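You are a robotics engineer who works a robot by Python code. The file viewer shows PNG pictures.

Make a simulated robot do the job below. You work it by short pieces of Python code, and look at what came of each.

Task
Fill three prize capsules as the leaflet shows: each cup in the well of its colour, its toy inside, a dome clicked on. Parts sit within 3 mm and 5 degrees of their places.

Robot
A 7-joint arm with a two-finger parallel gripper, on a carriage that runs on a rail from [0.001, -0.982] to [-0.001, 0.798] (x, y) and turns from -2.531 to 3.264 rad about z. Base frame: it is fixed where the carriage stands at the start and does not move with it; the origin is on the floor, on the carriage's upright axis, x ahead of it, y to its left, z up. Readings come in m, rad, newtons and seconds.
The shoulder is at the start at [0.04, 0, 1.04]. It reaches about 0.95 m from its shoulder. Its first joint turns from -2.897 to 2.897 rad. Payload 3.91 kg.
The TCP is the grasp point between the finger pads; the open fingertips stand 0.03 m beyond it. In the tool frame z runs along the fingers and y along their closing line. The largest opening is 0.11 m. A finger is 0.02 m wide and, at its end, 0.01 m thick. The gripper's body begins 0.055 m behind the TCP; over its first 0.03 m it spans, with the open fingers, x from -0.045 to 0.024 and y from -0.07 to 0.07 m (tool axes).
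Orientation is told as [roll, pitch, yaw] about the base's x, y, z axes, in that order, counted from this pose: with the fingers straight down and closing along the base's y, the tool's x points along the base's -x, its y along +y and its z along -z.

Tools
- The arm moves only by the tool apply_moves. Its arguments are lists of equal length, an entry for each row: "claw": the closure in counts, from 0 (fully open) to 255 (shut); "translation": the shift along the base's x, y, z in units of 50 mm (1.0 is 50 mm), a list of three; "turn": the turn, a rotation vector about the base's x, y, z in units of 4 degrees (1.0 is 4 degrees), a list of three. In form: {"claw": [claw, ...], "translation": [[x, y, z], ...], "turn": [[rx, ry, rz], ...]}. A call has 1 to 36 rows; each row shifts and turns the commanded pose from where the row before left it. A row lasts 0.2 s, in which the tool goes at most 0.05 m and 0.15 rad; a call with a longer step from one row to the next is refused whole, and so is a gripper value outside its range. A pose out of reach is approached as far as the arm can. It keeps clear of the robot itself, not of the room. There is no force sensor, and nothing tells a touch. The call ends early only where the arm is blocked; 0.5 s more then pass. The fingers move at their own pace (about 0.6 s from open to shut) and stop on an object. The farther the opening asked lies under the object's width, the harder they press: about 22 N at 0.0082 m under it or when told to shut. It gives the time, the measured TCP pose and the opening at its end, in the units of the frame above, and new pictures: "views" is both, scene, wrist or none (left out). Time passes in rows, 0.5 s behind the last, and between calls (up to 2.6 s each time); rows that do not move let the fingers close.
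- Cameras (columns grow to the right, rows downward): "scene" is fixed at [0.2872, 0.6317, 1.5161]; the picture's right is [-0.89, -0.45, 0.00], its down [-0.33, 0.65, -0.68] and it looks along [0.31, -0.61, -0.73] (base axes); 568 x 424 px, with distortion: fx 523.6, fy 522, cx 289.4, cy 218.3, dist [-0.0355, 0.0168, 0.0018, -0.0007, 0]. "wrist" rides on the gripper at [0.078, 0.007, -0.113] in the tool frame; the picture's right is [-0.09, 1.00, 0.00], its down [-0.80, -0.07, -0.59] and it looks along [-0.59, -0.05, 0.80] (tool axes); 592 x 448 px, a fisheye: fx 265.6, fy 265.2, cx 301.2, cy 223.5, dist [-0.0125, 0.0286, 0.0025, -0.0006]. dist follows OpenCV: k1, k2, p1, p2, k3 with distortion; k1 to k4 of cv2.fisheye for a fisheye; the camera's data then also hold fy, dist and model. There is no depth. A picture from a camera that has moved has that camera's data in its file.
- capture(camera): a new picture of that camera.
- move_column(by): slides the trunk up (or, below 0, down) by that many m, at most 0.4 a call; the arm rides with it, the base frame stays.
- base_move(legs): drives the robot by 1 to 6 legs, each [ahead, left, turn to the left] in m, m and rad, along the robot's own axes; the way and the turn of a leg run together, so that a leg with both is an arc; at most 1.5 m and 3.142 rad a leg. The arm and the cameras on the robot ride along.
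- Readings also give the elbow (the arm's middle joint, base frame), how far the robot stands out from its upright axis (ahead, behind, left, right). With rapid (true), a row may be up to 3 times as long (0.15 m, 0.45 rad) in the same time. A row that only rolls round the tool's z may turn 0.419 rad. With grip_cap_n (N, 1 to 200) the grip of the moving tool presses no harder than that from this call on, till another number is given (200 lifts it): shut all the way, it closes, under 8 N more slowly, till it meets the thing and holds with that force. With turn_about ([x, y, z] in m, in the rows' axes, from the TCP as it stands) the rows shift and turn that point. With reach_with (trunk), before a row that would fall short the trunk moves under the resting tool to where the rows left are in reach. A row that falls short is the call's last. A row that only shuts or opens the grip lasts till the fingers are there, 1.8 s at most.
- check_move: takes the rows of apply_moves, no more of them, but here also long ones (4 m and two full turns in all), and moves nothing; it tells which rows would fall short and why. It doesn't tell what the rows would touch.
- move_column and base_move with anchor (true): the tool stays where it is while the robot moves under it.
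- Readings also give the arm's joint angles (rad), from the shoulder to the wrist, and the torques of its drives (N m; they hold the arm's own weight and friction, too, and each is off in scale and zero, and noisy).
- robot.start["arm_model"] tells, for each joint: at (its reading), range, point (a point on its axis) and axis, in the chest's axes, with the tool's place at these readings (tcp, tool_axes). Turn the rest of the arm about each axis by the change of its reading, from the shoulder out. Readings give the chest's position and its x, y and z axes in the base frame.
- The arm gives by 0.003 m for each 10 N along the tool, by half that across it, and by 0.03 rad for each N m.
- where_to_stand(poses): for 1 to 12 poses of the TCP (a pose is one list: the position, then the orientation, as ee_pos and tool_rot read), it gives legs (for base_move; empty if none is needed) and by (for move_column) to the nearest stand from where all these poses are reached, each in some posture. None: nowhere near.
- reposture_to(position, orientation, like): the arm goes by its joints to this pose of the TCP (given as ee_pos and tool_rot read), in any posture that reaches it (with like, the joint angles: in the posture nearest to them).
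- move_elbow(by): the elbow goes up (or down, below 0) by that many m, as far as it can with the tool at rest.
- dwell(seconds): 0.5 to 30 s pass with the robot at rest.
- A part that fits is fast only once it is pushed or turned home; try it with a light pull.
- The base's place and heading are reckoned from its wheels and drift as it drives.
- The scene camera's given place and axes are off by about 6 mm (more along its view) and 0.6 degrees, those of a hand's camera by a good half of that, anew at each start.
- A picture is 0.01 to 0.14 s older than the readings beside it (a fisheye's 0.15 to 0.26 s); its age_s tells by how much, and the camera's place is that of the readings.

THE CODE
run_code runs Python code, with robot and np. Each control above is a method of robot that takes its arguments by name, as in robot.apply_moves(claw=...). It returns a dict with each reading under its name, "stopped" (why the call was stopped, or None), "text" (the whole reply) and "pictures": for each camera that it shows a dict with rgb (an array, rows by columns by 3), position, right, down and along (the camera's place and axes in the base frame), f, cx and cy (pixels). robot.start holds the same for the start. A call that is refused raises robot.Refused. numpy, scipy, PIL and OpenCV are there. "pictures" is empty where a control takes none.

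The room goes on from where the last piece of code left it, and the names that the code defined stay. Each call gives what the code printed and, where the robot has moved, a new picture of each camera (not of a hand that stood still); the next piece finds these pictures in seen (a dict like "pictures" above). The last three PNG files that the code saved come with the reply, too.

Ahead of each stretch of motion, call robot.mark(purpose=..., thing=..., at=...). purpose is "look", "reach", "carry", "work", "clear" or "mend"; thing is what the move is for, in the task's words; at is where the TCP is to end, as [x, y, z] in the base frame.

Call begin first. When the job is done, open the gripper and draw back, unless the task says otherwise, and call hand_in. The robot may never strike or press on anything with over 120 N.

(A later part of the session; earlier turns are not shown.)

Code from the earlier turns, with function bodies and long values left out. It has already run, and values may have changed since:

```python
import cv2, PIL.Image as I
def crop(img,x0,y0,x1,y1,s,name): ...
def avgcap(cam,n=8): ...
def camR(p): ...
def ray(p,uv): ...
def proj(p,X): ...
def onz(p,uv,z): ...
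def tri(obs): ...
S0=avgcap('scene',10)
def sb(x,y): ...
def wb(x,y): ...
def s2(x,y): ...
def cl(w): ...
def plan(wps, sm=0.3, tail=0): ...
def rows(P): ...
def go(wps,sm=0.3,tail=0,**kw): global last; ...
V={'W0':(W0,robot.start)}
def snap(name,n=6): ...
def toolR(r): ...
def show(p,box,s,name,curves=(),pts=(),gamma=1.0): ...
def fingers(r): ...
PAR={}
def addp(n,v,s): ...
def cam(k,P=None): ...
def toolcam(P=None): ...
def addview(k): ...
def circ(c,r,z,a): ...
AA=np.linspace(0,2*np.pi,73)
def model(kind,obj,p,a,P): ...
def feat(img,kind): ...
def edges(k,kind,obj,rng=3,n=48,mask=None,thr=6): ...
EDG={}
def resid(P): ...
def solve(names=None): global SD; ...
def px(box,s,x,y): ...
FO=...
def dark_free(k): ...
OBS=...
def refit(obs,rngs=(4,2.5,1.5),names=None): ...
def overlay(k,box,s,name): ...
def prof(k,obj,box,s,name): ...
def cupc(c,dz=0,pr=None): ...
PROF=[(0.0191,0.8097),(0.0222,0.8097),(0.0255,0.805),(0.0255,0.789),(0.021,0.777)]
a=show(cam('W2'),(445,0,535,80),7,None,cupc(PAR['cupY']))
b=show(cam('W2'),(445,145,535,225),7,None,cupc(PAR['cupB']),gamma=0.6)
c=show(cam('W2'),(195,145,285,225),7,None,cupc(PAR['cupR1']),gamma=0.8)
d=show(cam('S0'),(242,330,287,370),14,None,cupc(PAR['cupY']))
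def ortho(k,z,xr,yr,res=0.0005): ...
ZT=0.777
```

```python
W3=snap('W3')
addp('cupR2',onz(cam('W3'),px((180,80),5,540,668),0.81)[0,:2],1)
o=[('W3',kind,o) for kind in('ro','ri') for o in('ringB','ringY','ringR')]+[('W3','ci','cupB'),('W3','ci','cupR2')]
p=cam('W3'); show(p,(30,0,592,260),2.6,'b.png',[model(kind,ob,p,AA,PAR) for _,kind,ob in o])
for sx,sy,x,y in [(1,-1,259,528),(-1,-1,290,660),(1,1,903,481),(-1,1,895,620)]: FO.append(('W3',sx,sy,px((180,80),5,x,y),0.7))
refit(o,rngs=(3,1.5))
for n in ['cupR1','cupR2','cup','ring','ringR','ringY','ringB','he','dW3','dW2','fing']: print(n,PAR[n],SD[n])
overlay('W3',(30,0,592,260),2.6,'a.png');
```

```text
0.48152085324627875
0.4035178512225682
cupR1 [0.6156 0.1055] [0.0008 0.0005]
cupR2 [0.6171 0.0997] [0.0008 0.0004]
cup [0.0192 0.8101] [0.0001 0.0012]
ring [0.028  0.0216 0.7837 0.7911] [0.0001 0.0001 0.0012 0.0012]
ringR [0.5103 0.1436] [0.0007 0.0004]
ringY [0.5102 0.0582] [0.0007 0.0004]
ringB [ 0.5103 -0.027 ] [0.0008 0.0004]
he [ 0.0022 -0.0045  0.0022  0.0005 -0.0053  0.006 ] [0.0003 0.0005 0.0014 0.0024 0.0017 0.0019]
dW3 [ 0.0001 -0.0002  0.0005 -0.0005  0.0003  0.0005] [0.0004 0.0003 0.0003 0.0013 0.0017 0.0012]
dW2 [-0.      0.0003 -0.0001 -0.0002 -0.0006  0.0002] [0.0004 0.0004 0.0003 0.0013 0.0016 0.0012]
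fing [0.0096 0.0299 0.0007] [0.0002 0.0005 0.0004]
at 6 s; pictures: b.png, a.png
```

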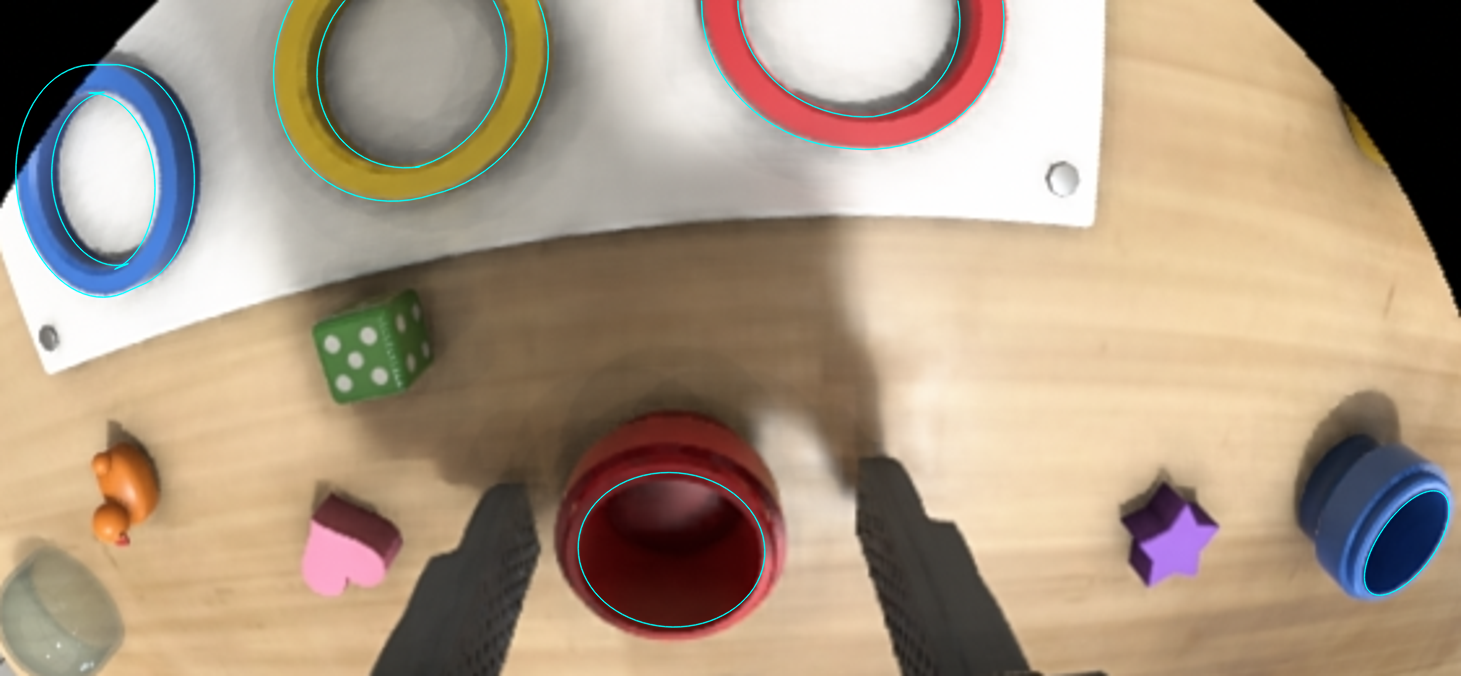

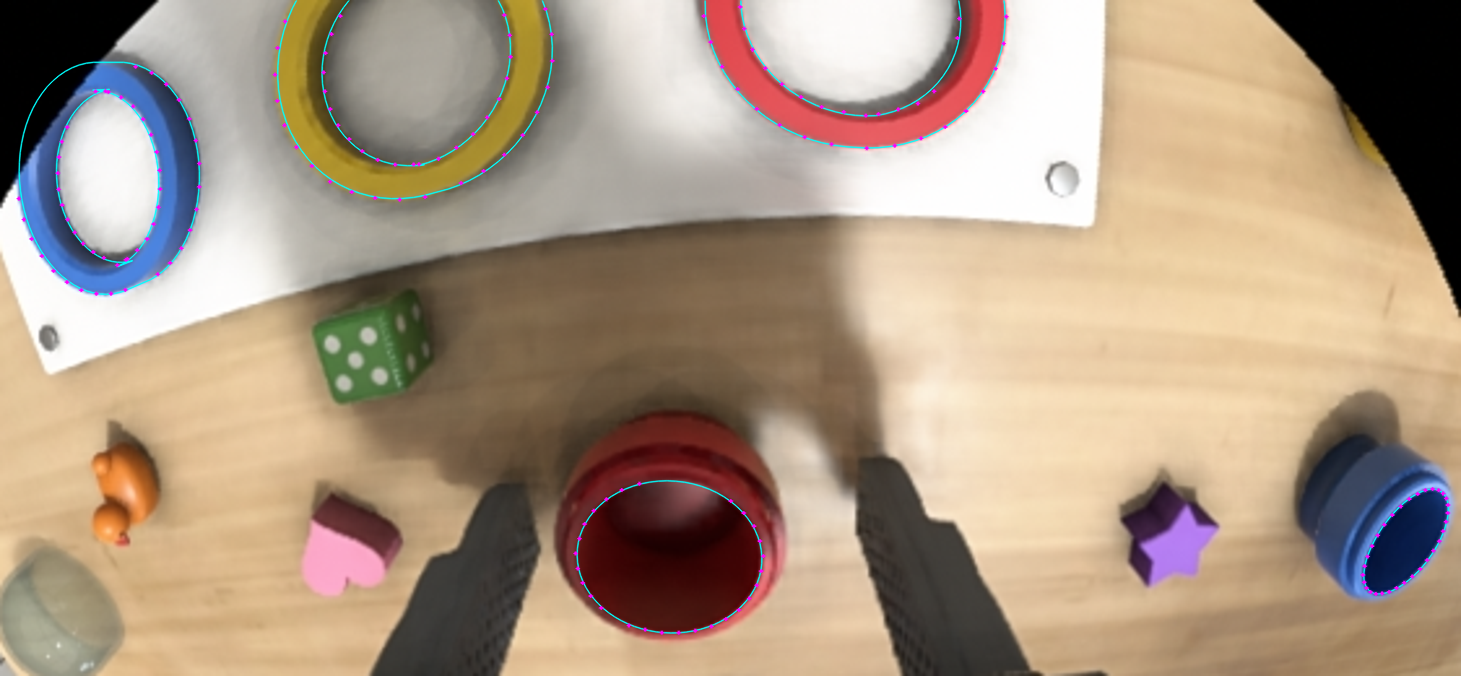

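```python
r=go([dict(p=[0.6165,0.0992,0.819],w=0.056,t=0.3),dict(w=0.042,t=0.3)],sm=0.2,tail=1)
if 0.044<r['gripper_width']<0.052:
    snap('W4',3); addview('W4')
    robot.mark(purpose='carry',thing='red cup',at=[0.5103,0.1436,0.826])
    go([dict(d=[0,0,0.03],v=0.1),dict(p=[0.5103,0.1436,0.849],v=0.16),dict(p=[0.5103,0.1436,0.839],v=0.06)])
    snap('W5'); addview('W5')
    show(cam('W5'),(180,80,420,280),5,'a.png')
```

```text
n 5 stopped None cmd [0.6165 0.0992 0.819 ] [0. 0. 0.] ee [0.6162, 0.0997, 0.8191] err mm [-0.3  0.5  0.1] rot [0.001, -0.002, 0.002] w 0.0483 tq [-0.23, -22.8, -1.02, -5.7, 0.03, 0.01, -0.01]
n 8 stopped None cmd [0.5103 0.1436 0.839 ] [0. 0. 0.] ee [0.5104, 0.145, 0.8395] err mm [0.1 1.4 0.5] rot [-0.001, -0.002, 0.002] w 0.0483 tq [0.44, -18.82, -0.41, -4.86, 0.12, 0.14, -0.03]
at 10 s; pictures: scene, wrist, a.png
```

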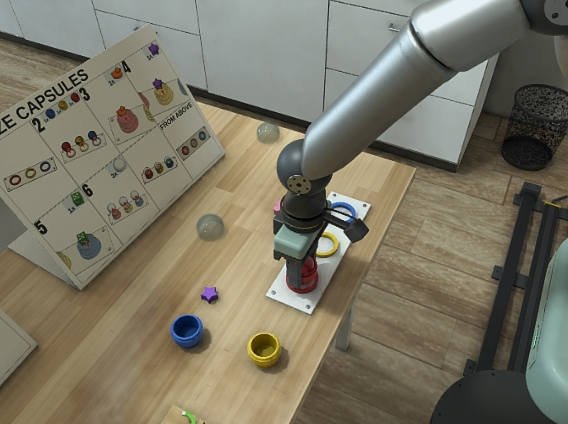

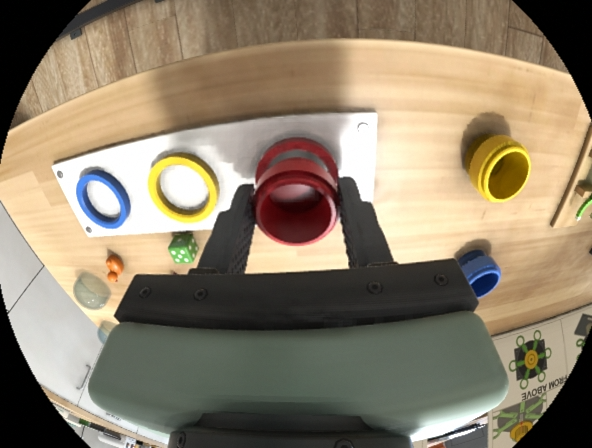

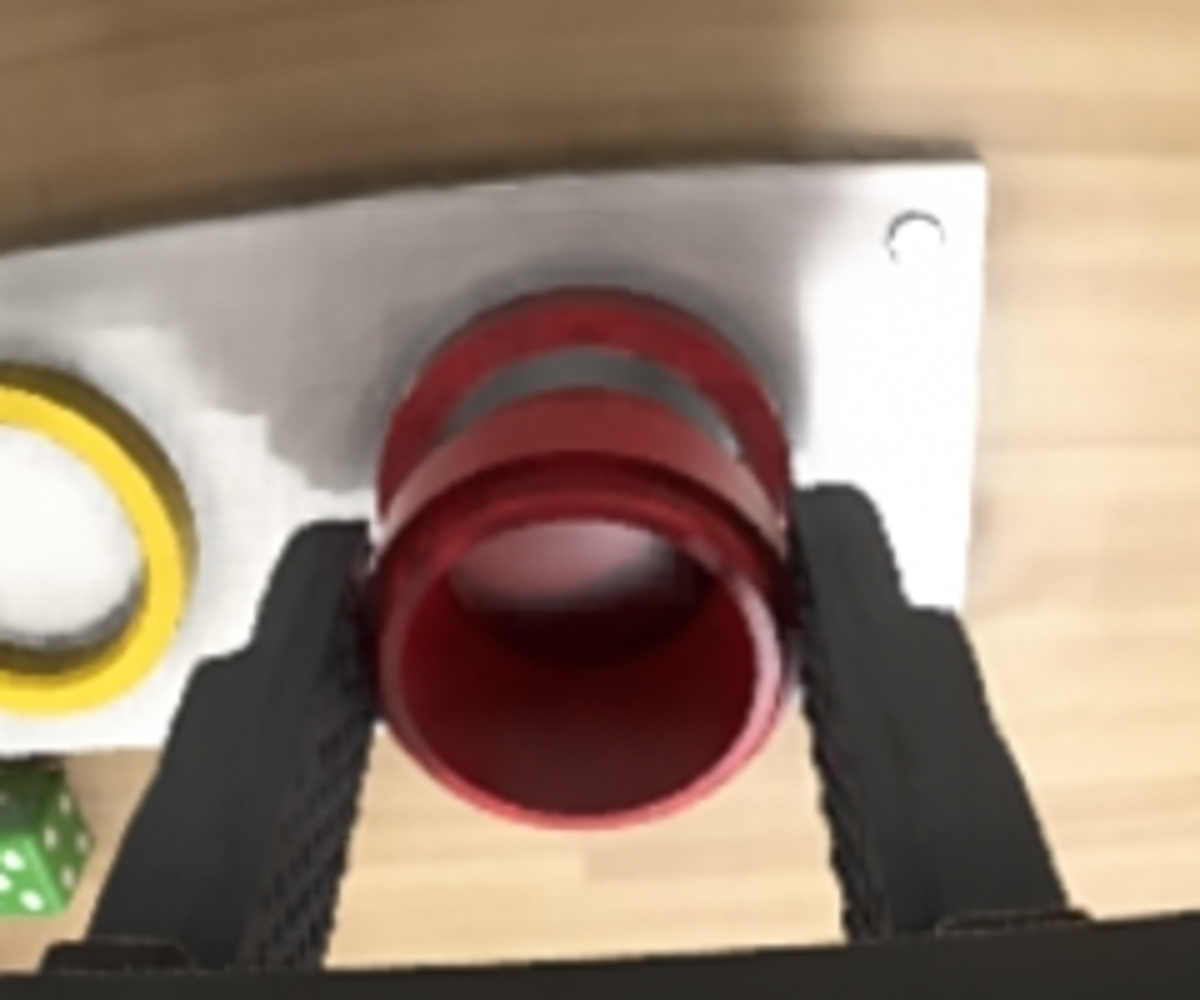

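```python
_model=model
def model(kind,obj,p,a,P):
    if kind=='ch': return circ(P[obj],P['cup'][0],P[obj][2],a)
    return _model(kind,obj,p,a,P)
def boxmask(k,f):
    m=dark_free(k); return lambda uv: m(uv) and f(uv)
def fitv(obs,names,rngs=(3,1.5)):
    for rng in rngs:
        for o in obs:
            k,kind,ob=o[:3]; EDG[(k,kind,ob)]=edges(k,kind,ob,rng,n=40,mask=boxmask(k,o[3] if len(o)>3 else (lambda uv:True)),thr=4)
        e=solve(names)
    return e
addp('h5',[0.5104,0.1445,0.8305],np.array([1,1,0.0007]))
top=lambda uv: uv[1]<165
fitv([('W5','ch','h5'),('W5','ro','ringR',top),('W5','ri','ringR',lambda uv:uv[1]<160),('W5','ro','ringY'),('W5','ri','ringY'),('W5','ro','ringB'),('W5','ri','ringB'),('W5','ci','cupY')],['h5','dW5'])
print(solve())
for n in ['h5','ringR','ringY','ringB','cupY','cupB','dW5','he','ring','cup']: print(n,PAR[n],SD[n])
print('offset',PAR['h5'][:2]-PAR['ringR'])
overlay('W5',(60,100,540,260),3.2,'a.png');overlay('W5',(240,120,360,250),8,'b.png');
```

```text
0.41496372213377786
h5 [0.5109 0.1438 0.8308] [0.0006 0.0004 0.0006]
ringR [0.5106 0.1439] [0.0006 0.0004]
ringY [0.5105 0.0584] [0.0006 0.0004]
ringB [ 0.5104 -0.0269] [0.0006 0.0004]
cupY [0.5023 0.296 ] [0.0007 0.0006]
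cupB [0.6254 0.3208] [0.0008 0.0007]
dW5 [-0.0001 -0.0006  0.0012 -0.0018 -0.0003 -0.0007] [0.0004 0.0004 0.0003 0.0012 0.0017 0.0012]
he [ 0.0023 -0.0047  0.0025  0.001  -0.0045  0.0058] [0.0003 0.0004 0.0009 0.0022 0.0016 0.0018]
ring [0.028  0.0217 0.7825 0.79  ] [0.0001 0.0001 0.0008 0.0008]
cup [0.0193 0.809 ] [0.0001 0.0008]
offset [ 0.0004 -0.0001]
at 10 s; pictures: a.png, b.png
```

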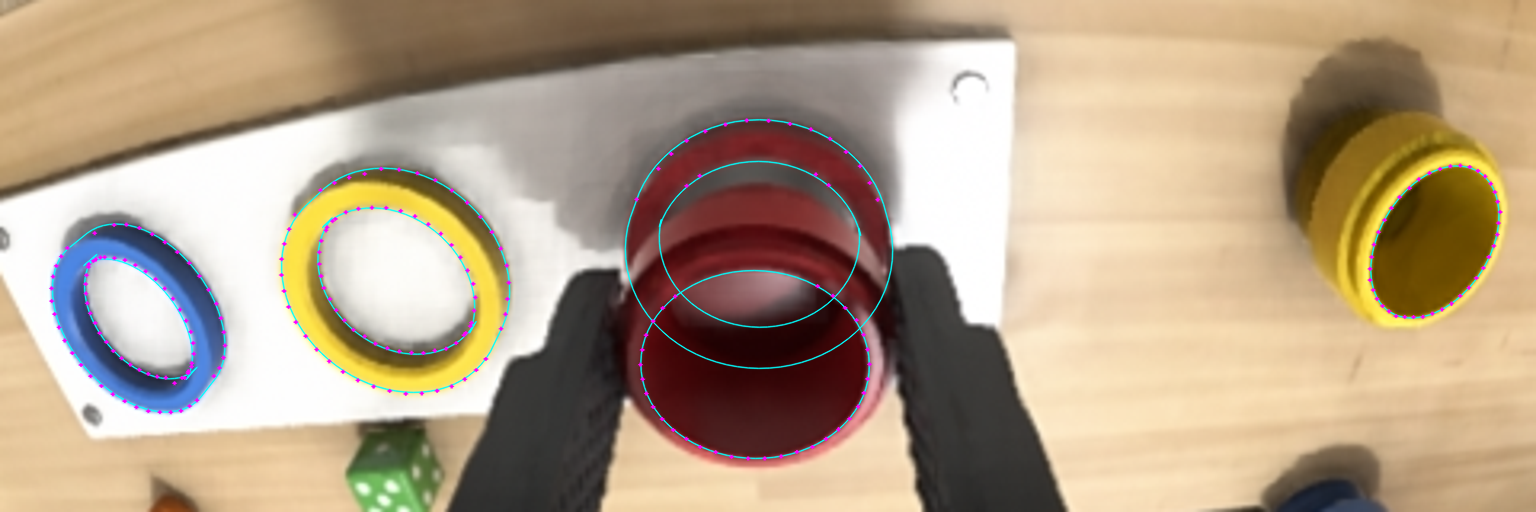

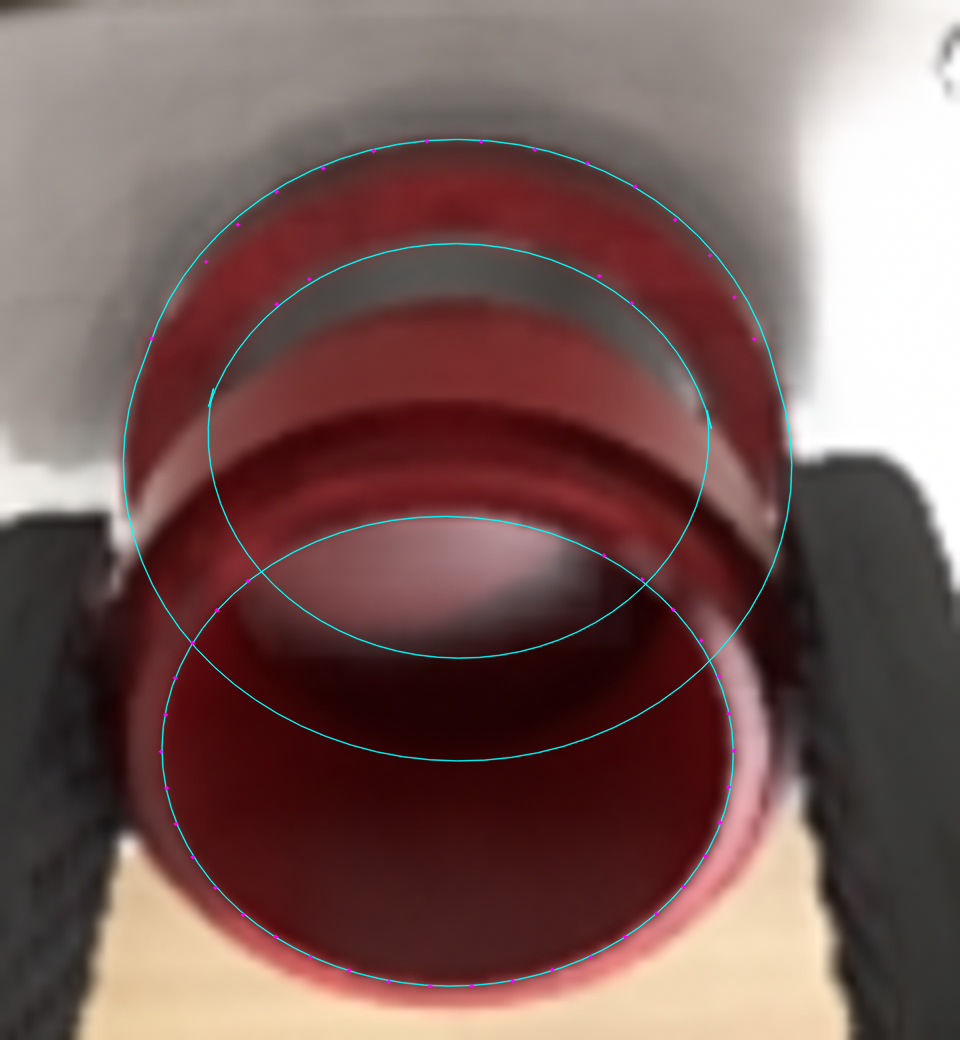

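```python
go([dict(d=[-0.0002,0,-0.0165],v=0.03)],sm=0.2)
snap('W6'); addview('W6')
addp('h6',[0.5107,0.1438,0.815],np.array([1,1,0.003]))
fitv([('W6','ch','h6'),('W6','ro','ringR',lambda uv:uv[1]<170),('W6','ro','ringY'),('W6','ri','ringY'),('W6','ro','ringB'),('W6','ri','ringB'),('W6','ci','cupY')],['h6','dW6'])
print(PAR['h6'],PAR['dW6'],PAR['h6']-last['ee_pos'],PAR['h5']-V['W5'][1]['ee_pos'])
overlay('W6',(240,120,360,250),8,'b.png'); show(V['SW6'][0],(265,240,345,320),10,'a.png');
```

```text
n 4 stopped None cmd [0.5101 0.1436 0.8225] [0. 0. 0.] ee [0.5082, 0.1451, 0.8256] err mm [-1.9  1.5  3.1] rot [-0.001, -0.002, 0.002] w 0.0483 tq [0.4, -15.2, -0.37, -3.89, 0.21, -0.24, -0.09]
[0.5108 0.1441 0.8161] [ 0.0002  0.0002  0.0006  0.0005 -0.0003  0.0021] [ 0.0026 -0.001  -0.0095] [ 0.0005 -0.0012 -0.0087]
at 11 s; pictures: scene, wrist, b.png, a.png
```

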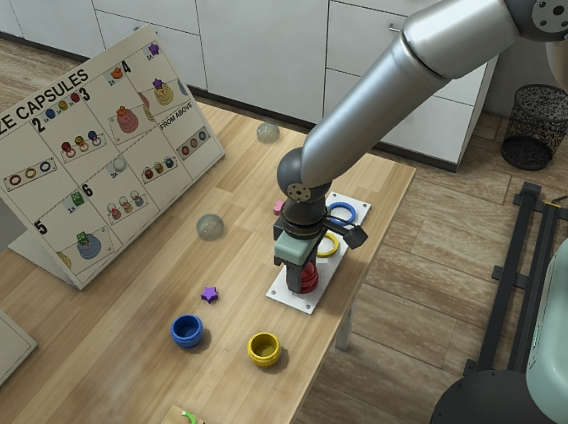

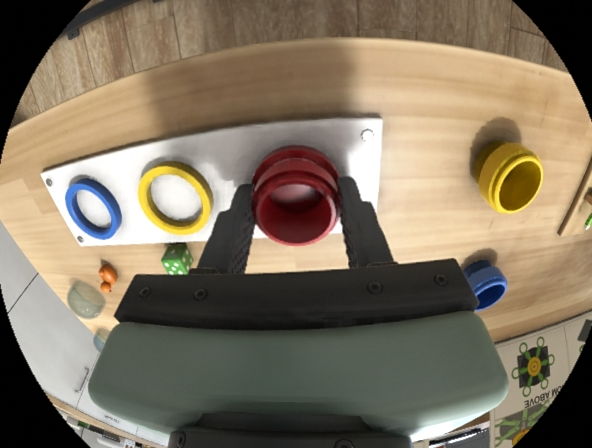

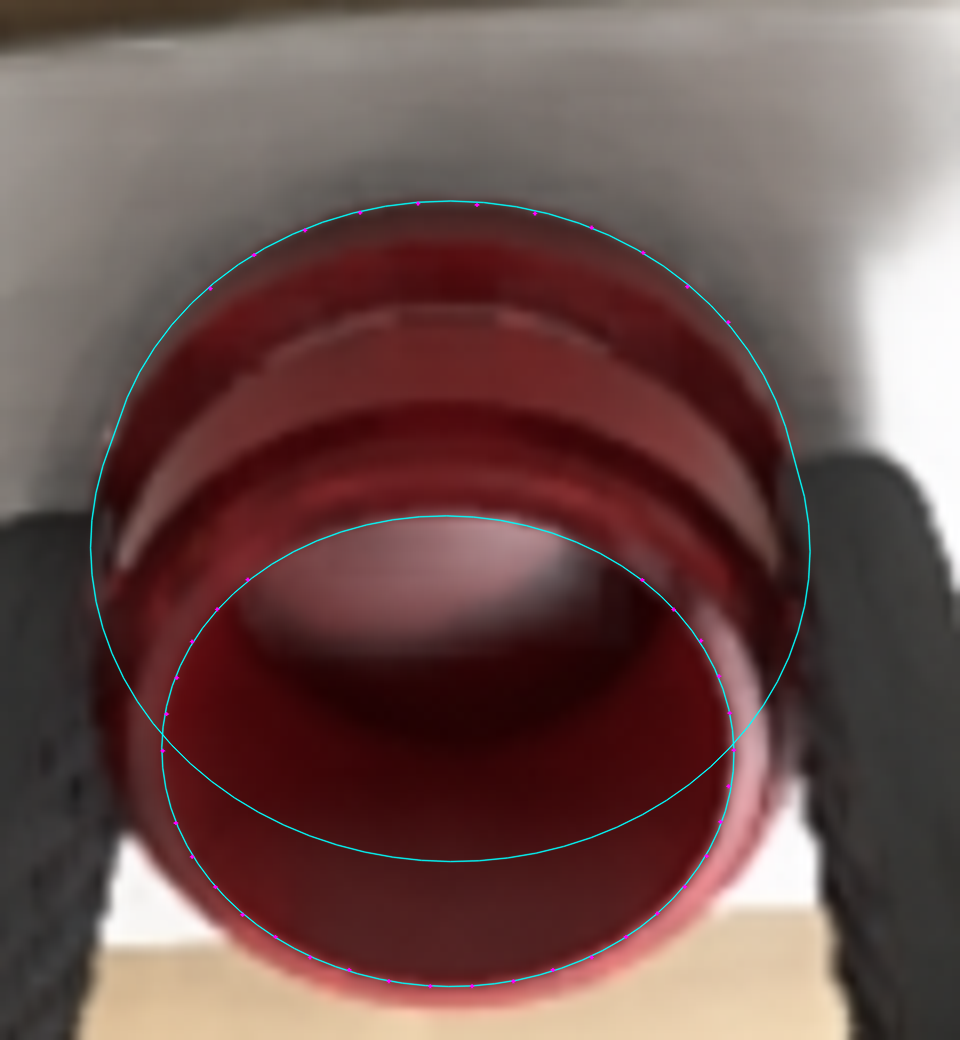

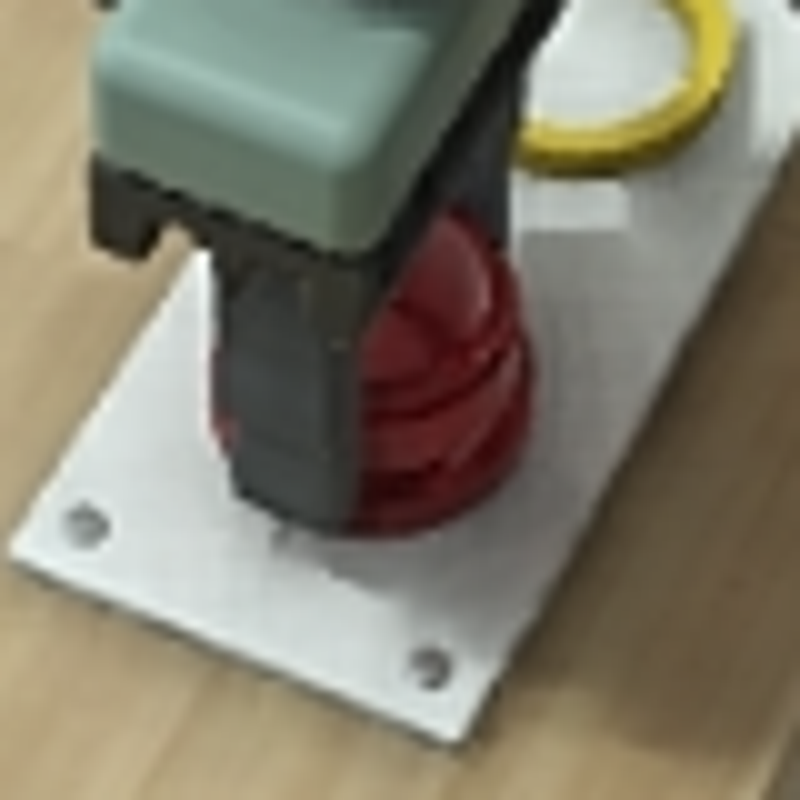

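```python
robot.mark(purpose='clear',thing='red cup',at=[0.5103,0.1436,0.866])
go([dict(d=[0,0,0.002],w=0.07,t=0.45),dict(p=[0.5103,0.1436,0.868],v=0.14),],sm=0.2) if False else None
robot.mark(purpose='clear',thing='red cup',at=[0.5103,0.1436,0.8245])
go([dict(d=[0,0,0.002],w=0.07,t=0.3)],sm=0.1)
robot.mark(purpose='reach',thing='yellow cup',at=[0.5023,0.296,0.819])
go([dict(p=[0.5103,0.1436,0.872],v=0.14),dict(p=[0.5023,0.2955,0.872],w=0.075),dict(p=[0.5023,0.2955,0.853],v=0.1)])
snap('W7'); addview('W7')
addp('cupY1',PAR['cupY'],1); addp('inR',[0.5107,0.144,0.816],1)
fitv([('W7','ci','cupY1'),('W7','ci','cupB'),('W7','ch','inR')],['cupY1','inR','dW7'])
print(PAR['cupY1'],PAR['cupY'],PAR['inR'],PAR['dW7'])
overlay('W7',(0,60,440,290),3.2,'a.png');
```

```text
n 2 stopped None cmd [0.5101 0.1436 0.8245] [0. 0. 0.] ee [0.5102, 0.143, 0.8238] err mm [ 0.1 -0.6 -0.7] rot [-0.001, -0.002, 0.002] w 0.0693 tq [0.01, -19.4, -0.37, -4.71, 0.02, 0.08, -0.05]
n 8 stopped None cmd [0.5023 0.2955 0.853 ] [0. 0. 0.] ee [0.5014, 0.2963, 0.8521] err mm [-0.9  0.8 -0.9] rot [-0.002, -0.002, 0.002] w 0.0747 tq [0.25, -21.61, -0.81, -5.29, 0.11, -0.15, -0.07]
[0.5021 0.2949] [0.5023 0.296 ] [0.5107 0.1445 0.8158] [ 0.      0.      0.0001  0.0003 -0.      0.    ]
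at 14 s; pictures: scene, wrist, a.png
```

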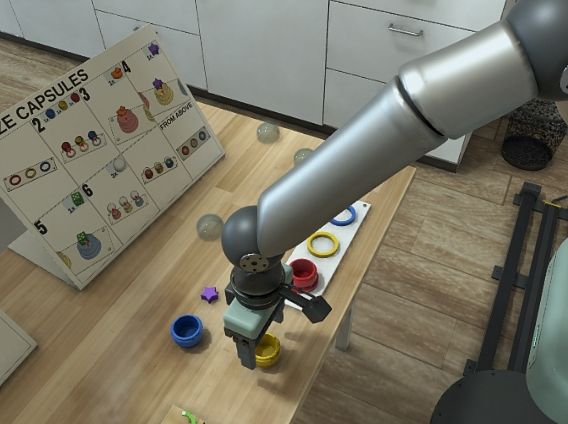

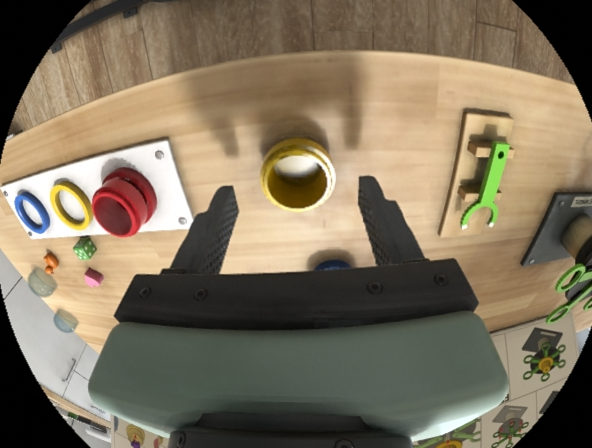

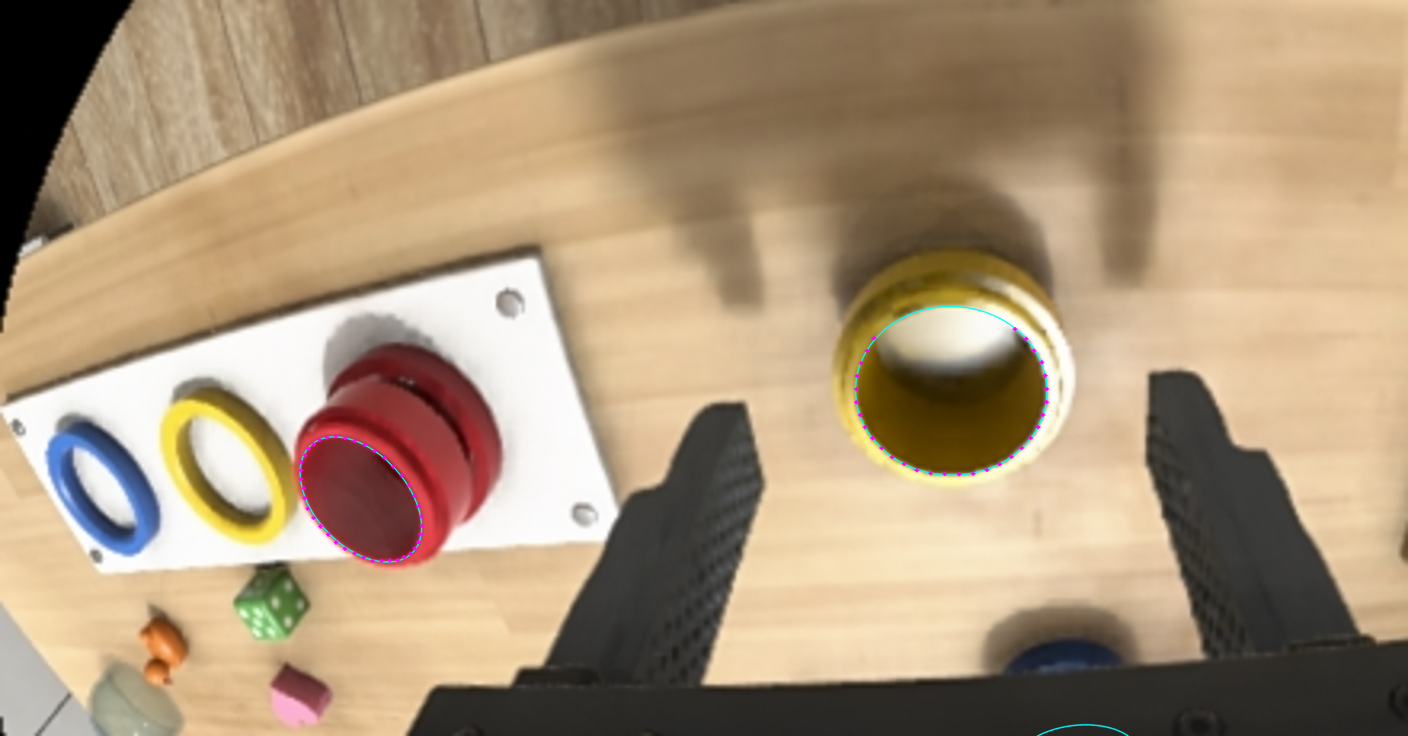

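```python
del EDG[('W7','ci','cupB')]
r=go([dict(p=[0.5022,0.2954,0.819],v=0.08,w=0.064),dict(t=0.1),dict(w=0.042,t=0.35)],sm=0.2,tail=1)
if 0.046<r['gripper_width']<0.051:
    robot.mark(purpose='carry',thing='yellow cup',at=[0.5105,0.0584,0.825])
    go([dict(d=[0,0,0.03],v=0.12),dict(p=[0.505,0.235,0.877]),dict(p=[0.5105,0.075,0.877]),dict(p=[0.5105,0.0583,0.866],v=0.12),dict(p=[0.5105,0.0583,0.839],v=0.08)])
    snap('W8'); addview('W8')
    addp('h8',[0.5105,0.0584,0.8305],np.array([1,1,0.0007]))
    fitv([('W8','ch','h8'),('W8','ro','ringY',top),('W8','ri','ringY',lambda uv:uv[1]<160),('W8','ro','ringB'),('W8','ri','ringB'),('W8','ch','inR')],['h8','dW8'])
    print(PAR['h8'],PAR['dW8'],'offset',PAR['h8'][:2]-PAR['ringY'])
    overlay('W8',(120,100,480,260),4,'a.png')
```

```text
n 7 stopped None cmd [0.5022 0.2954 0.819 ] [0. 0. 0.] ee [0.5017, 0.2942, 0.8183] err mm [-0.5 -1.2 -0.7] rot [-0.002, 0.0, 0.002] w 0.049 tq [0.2, -21.71, -0.84, -5.18, 0.08, -0.07, -0.08]
n 11 stopped None cmd [0.5105 0.0583 0.839 ] [0. 0. 0.] ee [0.5095, 0.0581, 0.8404] err mm [-1.  -0.2  1.4] rot [-0.002, 0.0, 0.002] w 0.049 tq [-0.61, -17.92, -0.29, -4.75, 0.11, -0.06, 0.0]
[0.5103 0.0583 0.8307] [-0.0013  0.      0.0002 -0.0005  0.0036  0.001 ] offset [-0.0002 -0.0001]
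at 18 s; pictures: scene, wrist, a.png
```

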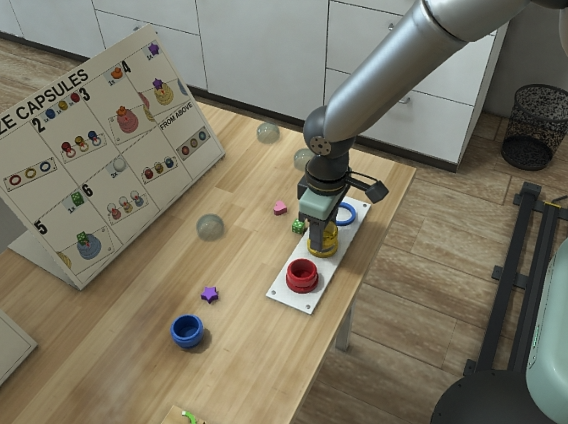

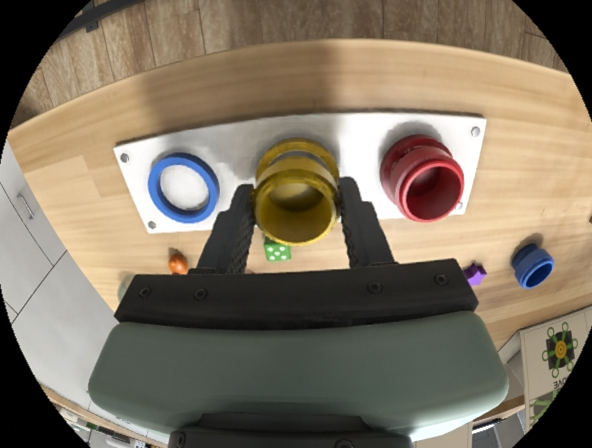

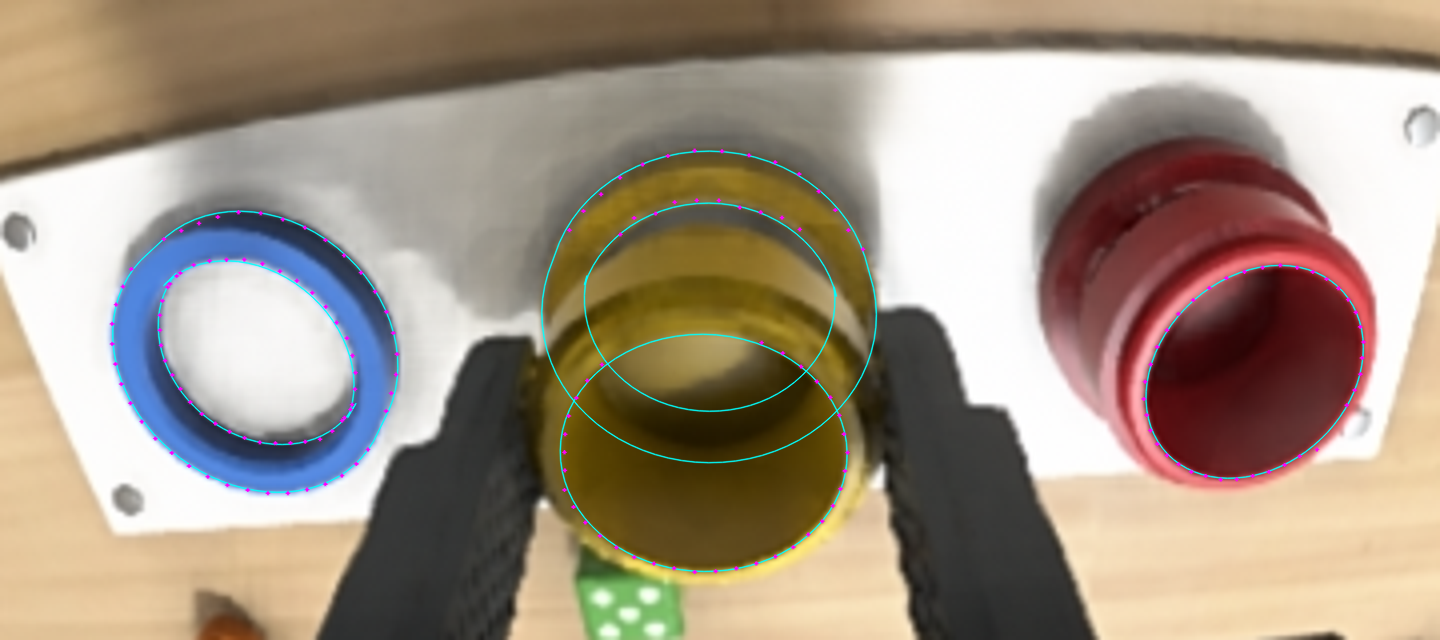

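```python
r=go([dict(d=[0.0001,0,-0.0157],v=0.035)],sm=0.2)
if r['ee_pos'][2]<0.8275:
    robot.mark(purpose='clear',thing='yellow cup',at=[0.5105,0.0584,0.8245])
    go([dict(d=[0,0,0.0012],w=0.066,t=0.3)],sm=0.1)
    robot.mark(purpose='reach',thing='blue cup',at=[0.6254,0.3205,0.819])
    go([dict(p=[0.5106,0.0583,0.874],v=0.14),dict(p=[0.618,0.305,0.874],w=0.075),dict(p=[0.6254,0.3203,0.853],v=0.1)])
    snap('W9'); addview('W9')
    addp('cupB1',PAR['cupB'],1); addp('inY',[0.5105,0.0584,0.816],1)
    fitv([('W9','ci','cupB1')],['cupB1'])
    fitv([('SW9','ch','inY'),('SW9','ch','inR')],['inY'])
    print(PAR['cupB1'],PAR['cupB'],PAR['inY'])
    overlay('W9',(0,0,440,290),3.2,'a.png');overlay('SW9',(260,190,380,320),7,'b.png')
```

```text
n 4 stopped None cmd [0.5106 0.0583 0.8233] [0. 0. 0.] ee [0.5104, 0.0576, 0.8246] err mm [-0.2 -0.7  1.3] rot [-0.001, 0.0, 0.002] w 0.049 tq [0.11, -16.21, -0.27, -4.2, 0.13, -0.13, -0.09]
n 2 stopped None cmd [0.5106 0.0583 0.8245] [0. 0. 0.] ee [0.51, 0.0569, 0.8245] err mm [-0.6 -1.4  0. ] rot [0.005, 0.0, 0.002] w 0.0656 tq [-0.61, -18.75, -0.96, -4.29, 0.06, 0.09, 0.02]
n 12 stopped None cmd [0.6254 0.3203 0.853 ] [0. 0. 0.] ee [0.6253, 0.3223, 0.8531] err mm [-0.1  2.   0.1] rot [0.0, 0.002, 0.002] w 0.0756 tq [0.21, -25.98, -0.66, -6.52, 0.08, -0.06, -0.06]
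[0.6241 0.3216] [0.6254 0.3208] [0.5102 0.0586 0.8159]
at 23 s; pictures: scene, wrist, a.png, b.png
```

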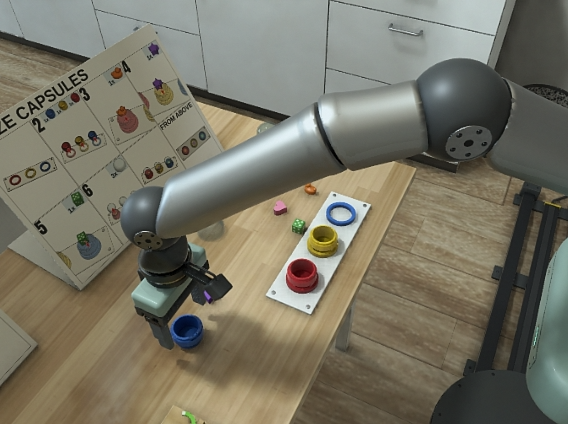

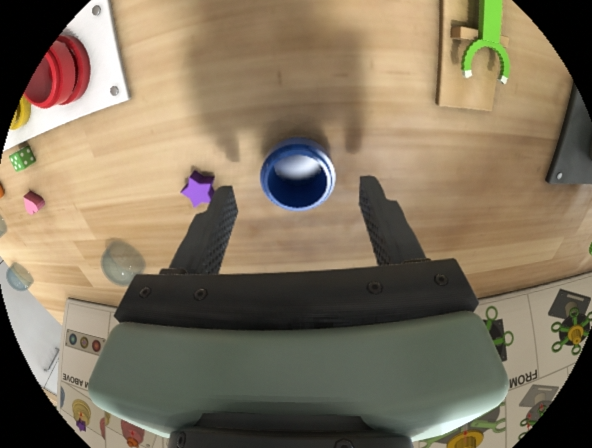

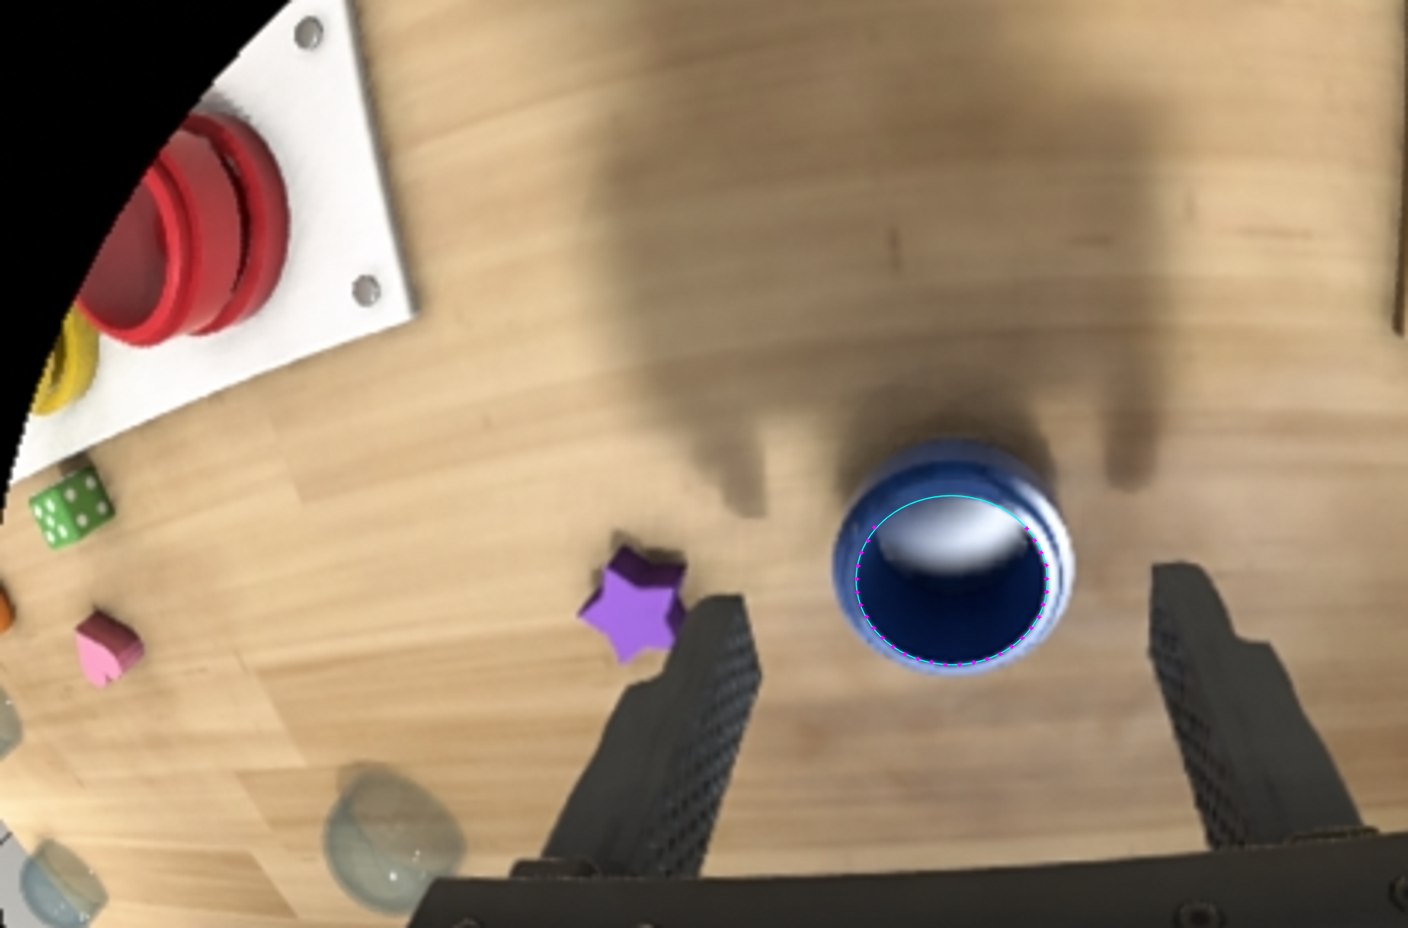

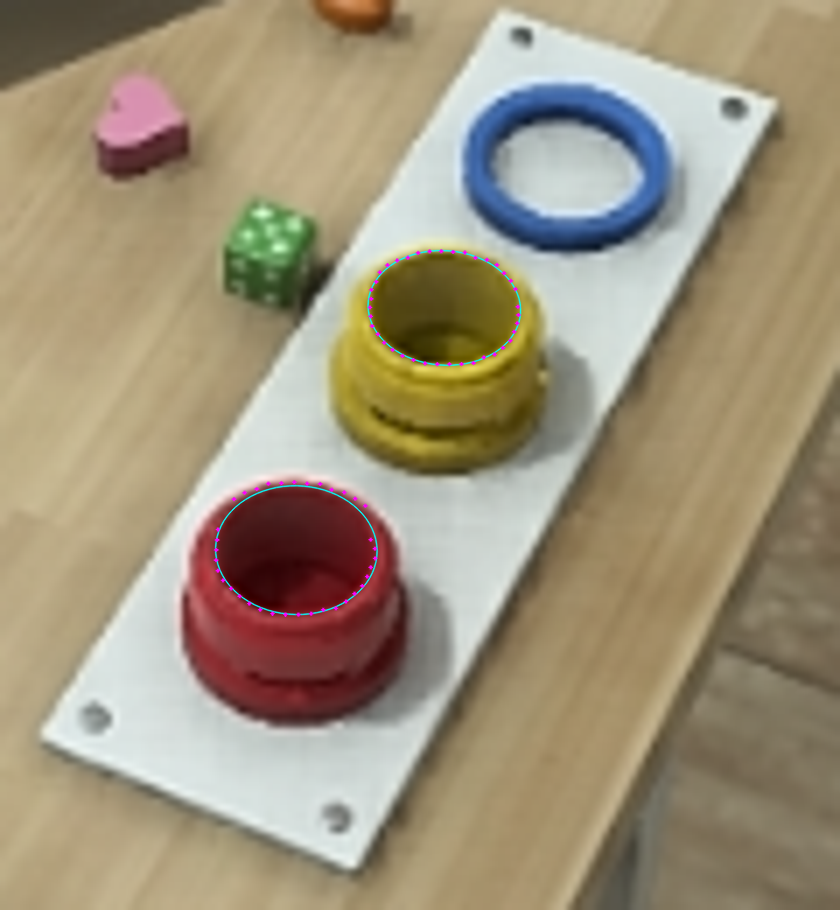

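```python
r=go([dict(p=[0.6253,0.3203,0.819],v=0.08,w=0.064),dict(t=0.1),dict(w=0.042,t=0.35)],sm=0.2,tail=1)
if 0.046<r['gripper_width']<0.051:
    robot.mark(purpose='carry',thing='blue cup',at=[0.5104,-0.0269,0.825])
    go([dict(d=[0,0,0.028],v=0.12),dict(p=[0.60,0.24,0.877]),dict(p=[0.516,-0.012,0.877]),dict(p=[0.5106,-0.0269,0.866],v=0.12),dict(p=[0.5106,-0.0269,0.839],v=0.08)])
    snap('W10'); addview('W10')
    addp('h10',[0.5105,-0.0269,0.8305],np.array([1,1,0.0007]))
    fitv([('W10','ch','h10'),('W10','ro','ringB',top),('W10','ri','ringB',lambda uv:uv[1]<160),('W10','ch','inY'),('W10','ch','inR')],['h10','dW10','inY'])
    print(PAR['h10'],PAR['dW10'],'offset',PAR['h10'][:2]-PAR['ringB'],PAR['inY'])
    overlay('W10',(200,100,560,260),4,'a.png')
```

```text
n 7 stopped None cmd [0.6253 0.3203 0.819 ] [0. 0. 0.] ee [0.6258, 0.3212, 0.8197] err mm [0.5 0.9 0.7] rot [0.0, 0.002, 0.002] w 0.0476 tq [-0.22, -25.54, -0.33, -6.48, 0.02, 0.02, -0.03]
n 15 stopped None cmd [ 0.5106 -0.0269  0.839 ] [0. 0. 0.] ee [0.5103, -0.0267, 0.8388] err mm [-0.3  0.2 -0.2] rot [0.0, 0.002, 0.002] w 0.0476 tq [-0.18, -18.44, -0.84, -4.87, 0.11, 0.03, 0.04]
[ 0.5094 -0.027   0.8297] [-0.0006  0.0003  0.001   0.0008  0.0006  0.002 ] offset [-0.0011 -0.0001] [0.51   0.0582 0.8154]
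at 28 s; pictures: scene, wrist, a.png
```

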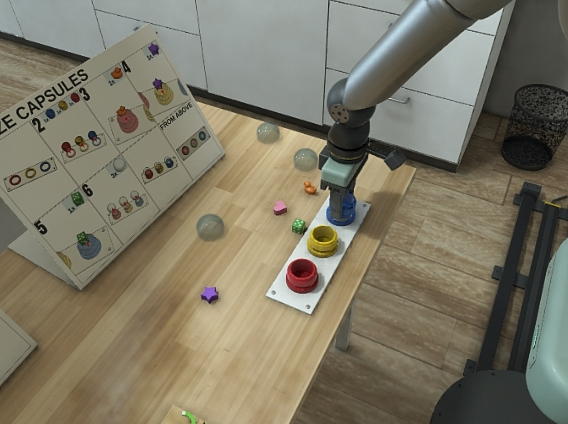

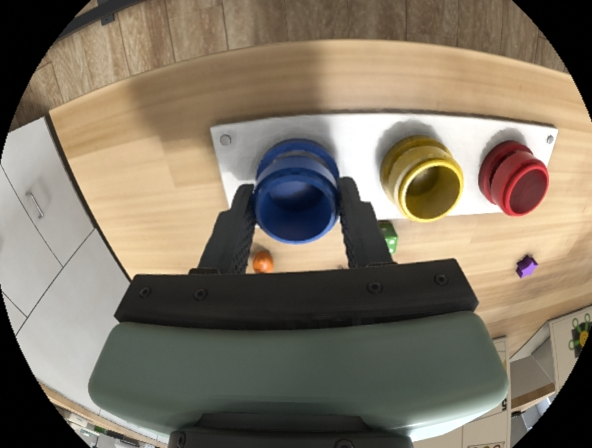

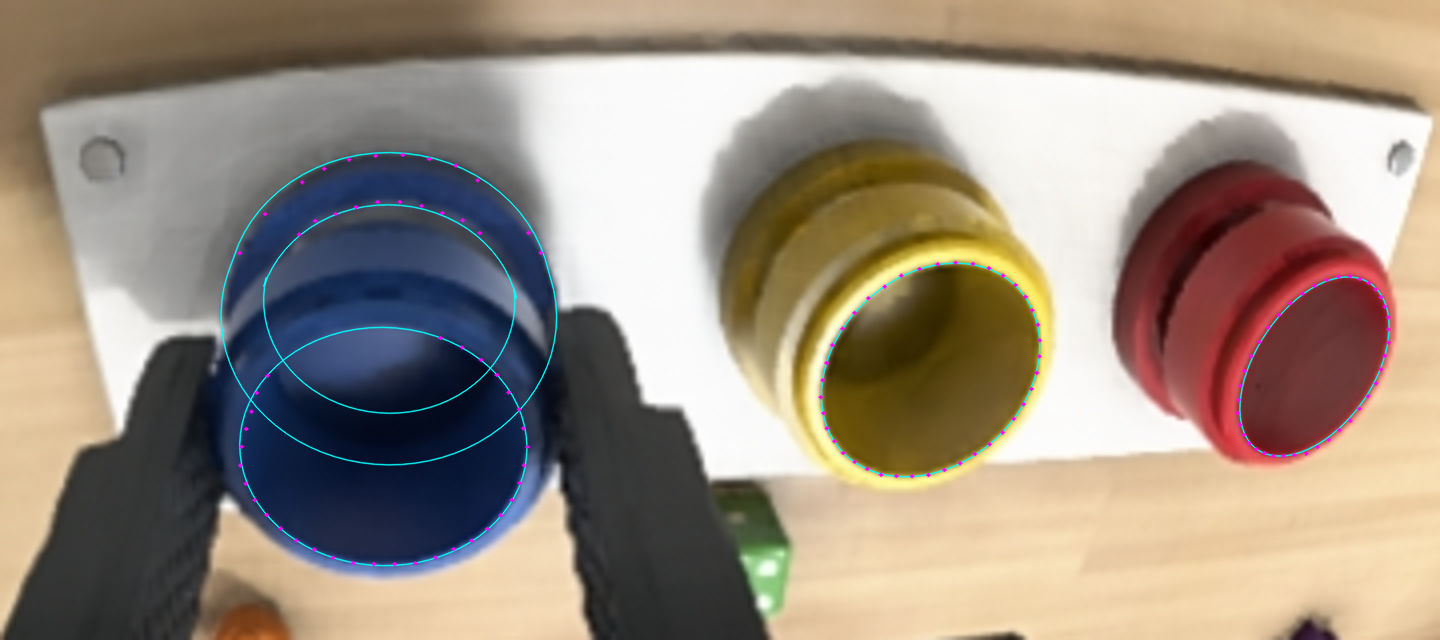

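```python
r=go([dict(d=[0.0009,0,-0.004],v=0.03),dict(d=[0,0,-0.0117],v=0.035)],sm=0.2)
def around(k,X,h=22,s=10,curves=(),gamma=1):
    p=cam(k); u=np.round(proj(p,X)[0]).astype(int); box=(u[0]-h,u[1]-h,u[0]+h,u[1]+h); print(k,box[:2],s)
    return show(p,box,s,None,curves,gamma=gamma)
D=[0.59,-0.062,0.786]
I.fromarray(np.vstack([np.hstack([around(k,D,20,12) for k in ks]) for ks in (['S0','W1','W2'],['W3','W6','W7'])])).save('a.png')
# rectified leaflet
lr=onz(cam('S0'),sb(300,217),ZT)[0]; ll=onz(cam('S0'),(80.5,290),ZT)[0]; print(lr,ll)
src=np.float32([(80.2,289),(224.8,154.5),(148.5,23.5),(-0.5,116.5)])
A=avgcap('scene',12)['rgb']
Hm=cv2.getPerspectiveTransform(np.float32([(80.2,289),(224.8,154.5),(148.5,23.5),(-37,139)]),np.float32([(0,1000),(1414,1000),(1414,0),(0,0)]))
I.fromarray(np.clip(cv2.warpPerspective(S0['rgb'],Hm,(1414,1000),flags=cv2.INTER_CUBIC)*1.5,0,255).astype(np.uint8)).save('b.png')
```

```text
n 4 stopped None cmd [ 0.5115 -0.0269  0.8233] [0. 0. 0.] ee [0.5117, -0.0267, 0.8247] err mm [0.2 0.2 1.4] rot [0.001, 0.002, 0.002] w 0.0476 tq [0.81, -15.55, -1.4, -4.62, -0.14, -0.33, -0.04]
S0 (np.int64(290), np.int64(169)) 12
W1 (np.int64(231), np.int64(160)) 12
W2 (np.int64(64), np.int64(161)) 12
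W3 (np.int64(57), np.int64(165)) 12
W6 (np.int64(87), np.int64(255)) 12
W7 (np.int64(30), np.int64(241)) 12
[ 0.807  -0.0881  0.777 ] [0.8415 0.3288 0.777 ]
at 29 s; pictures: scene, wrist, a.png, b.png
```

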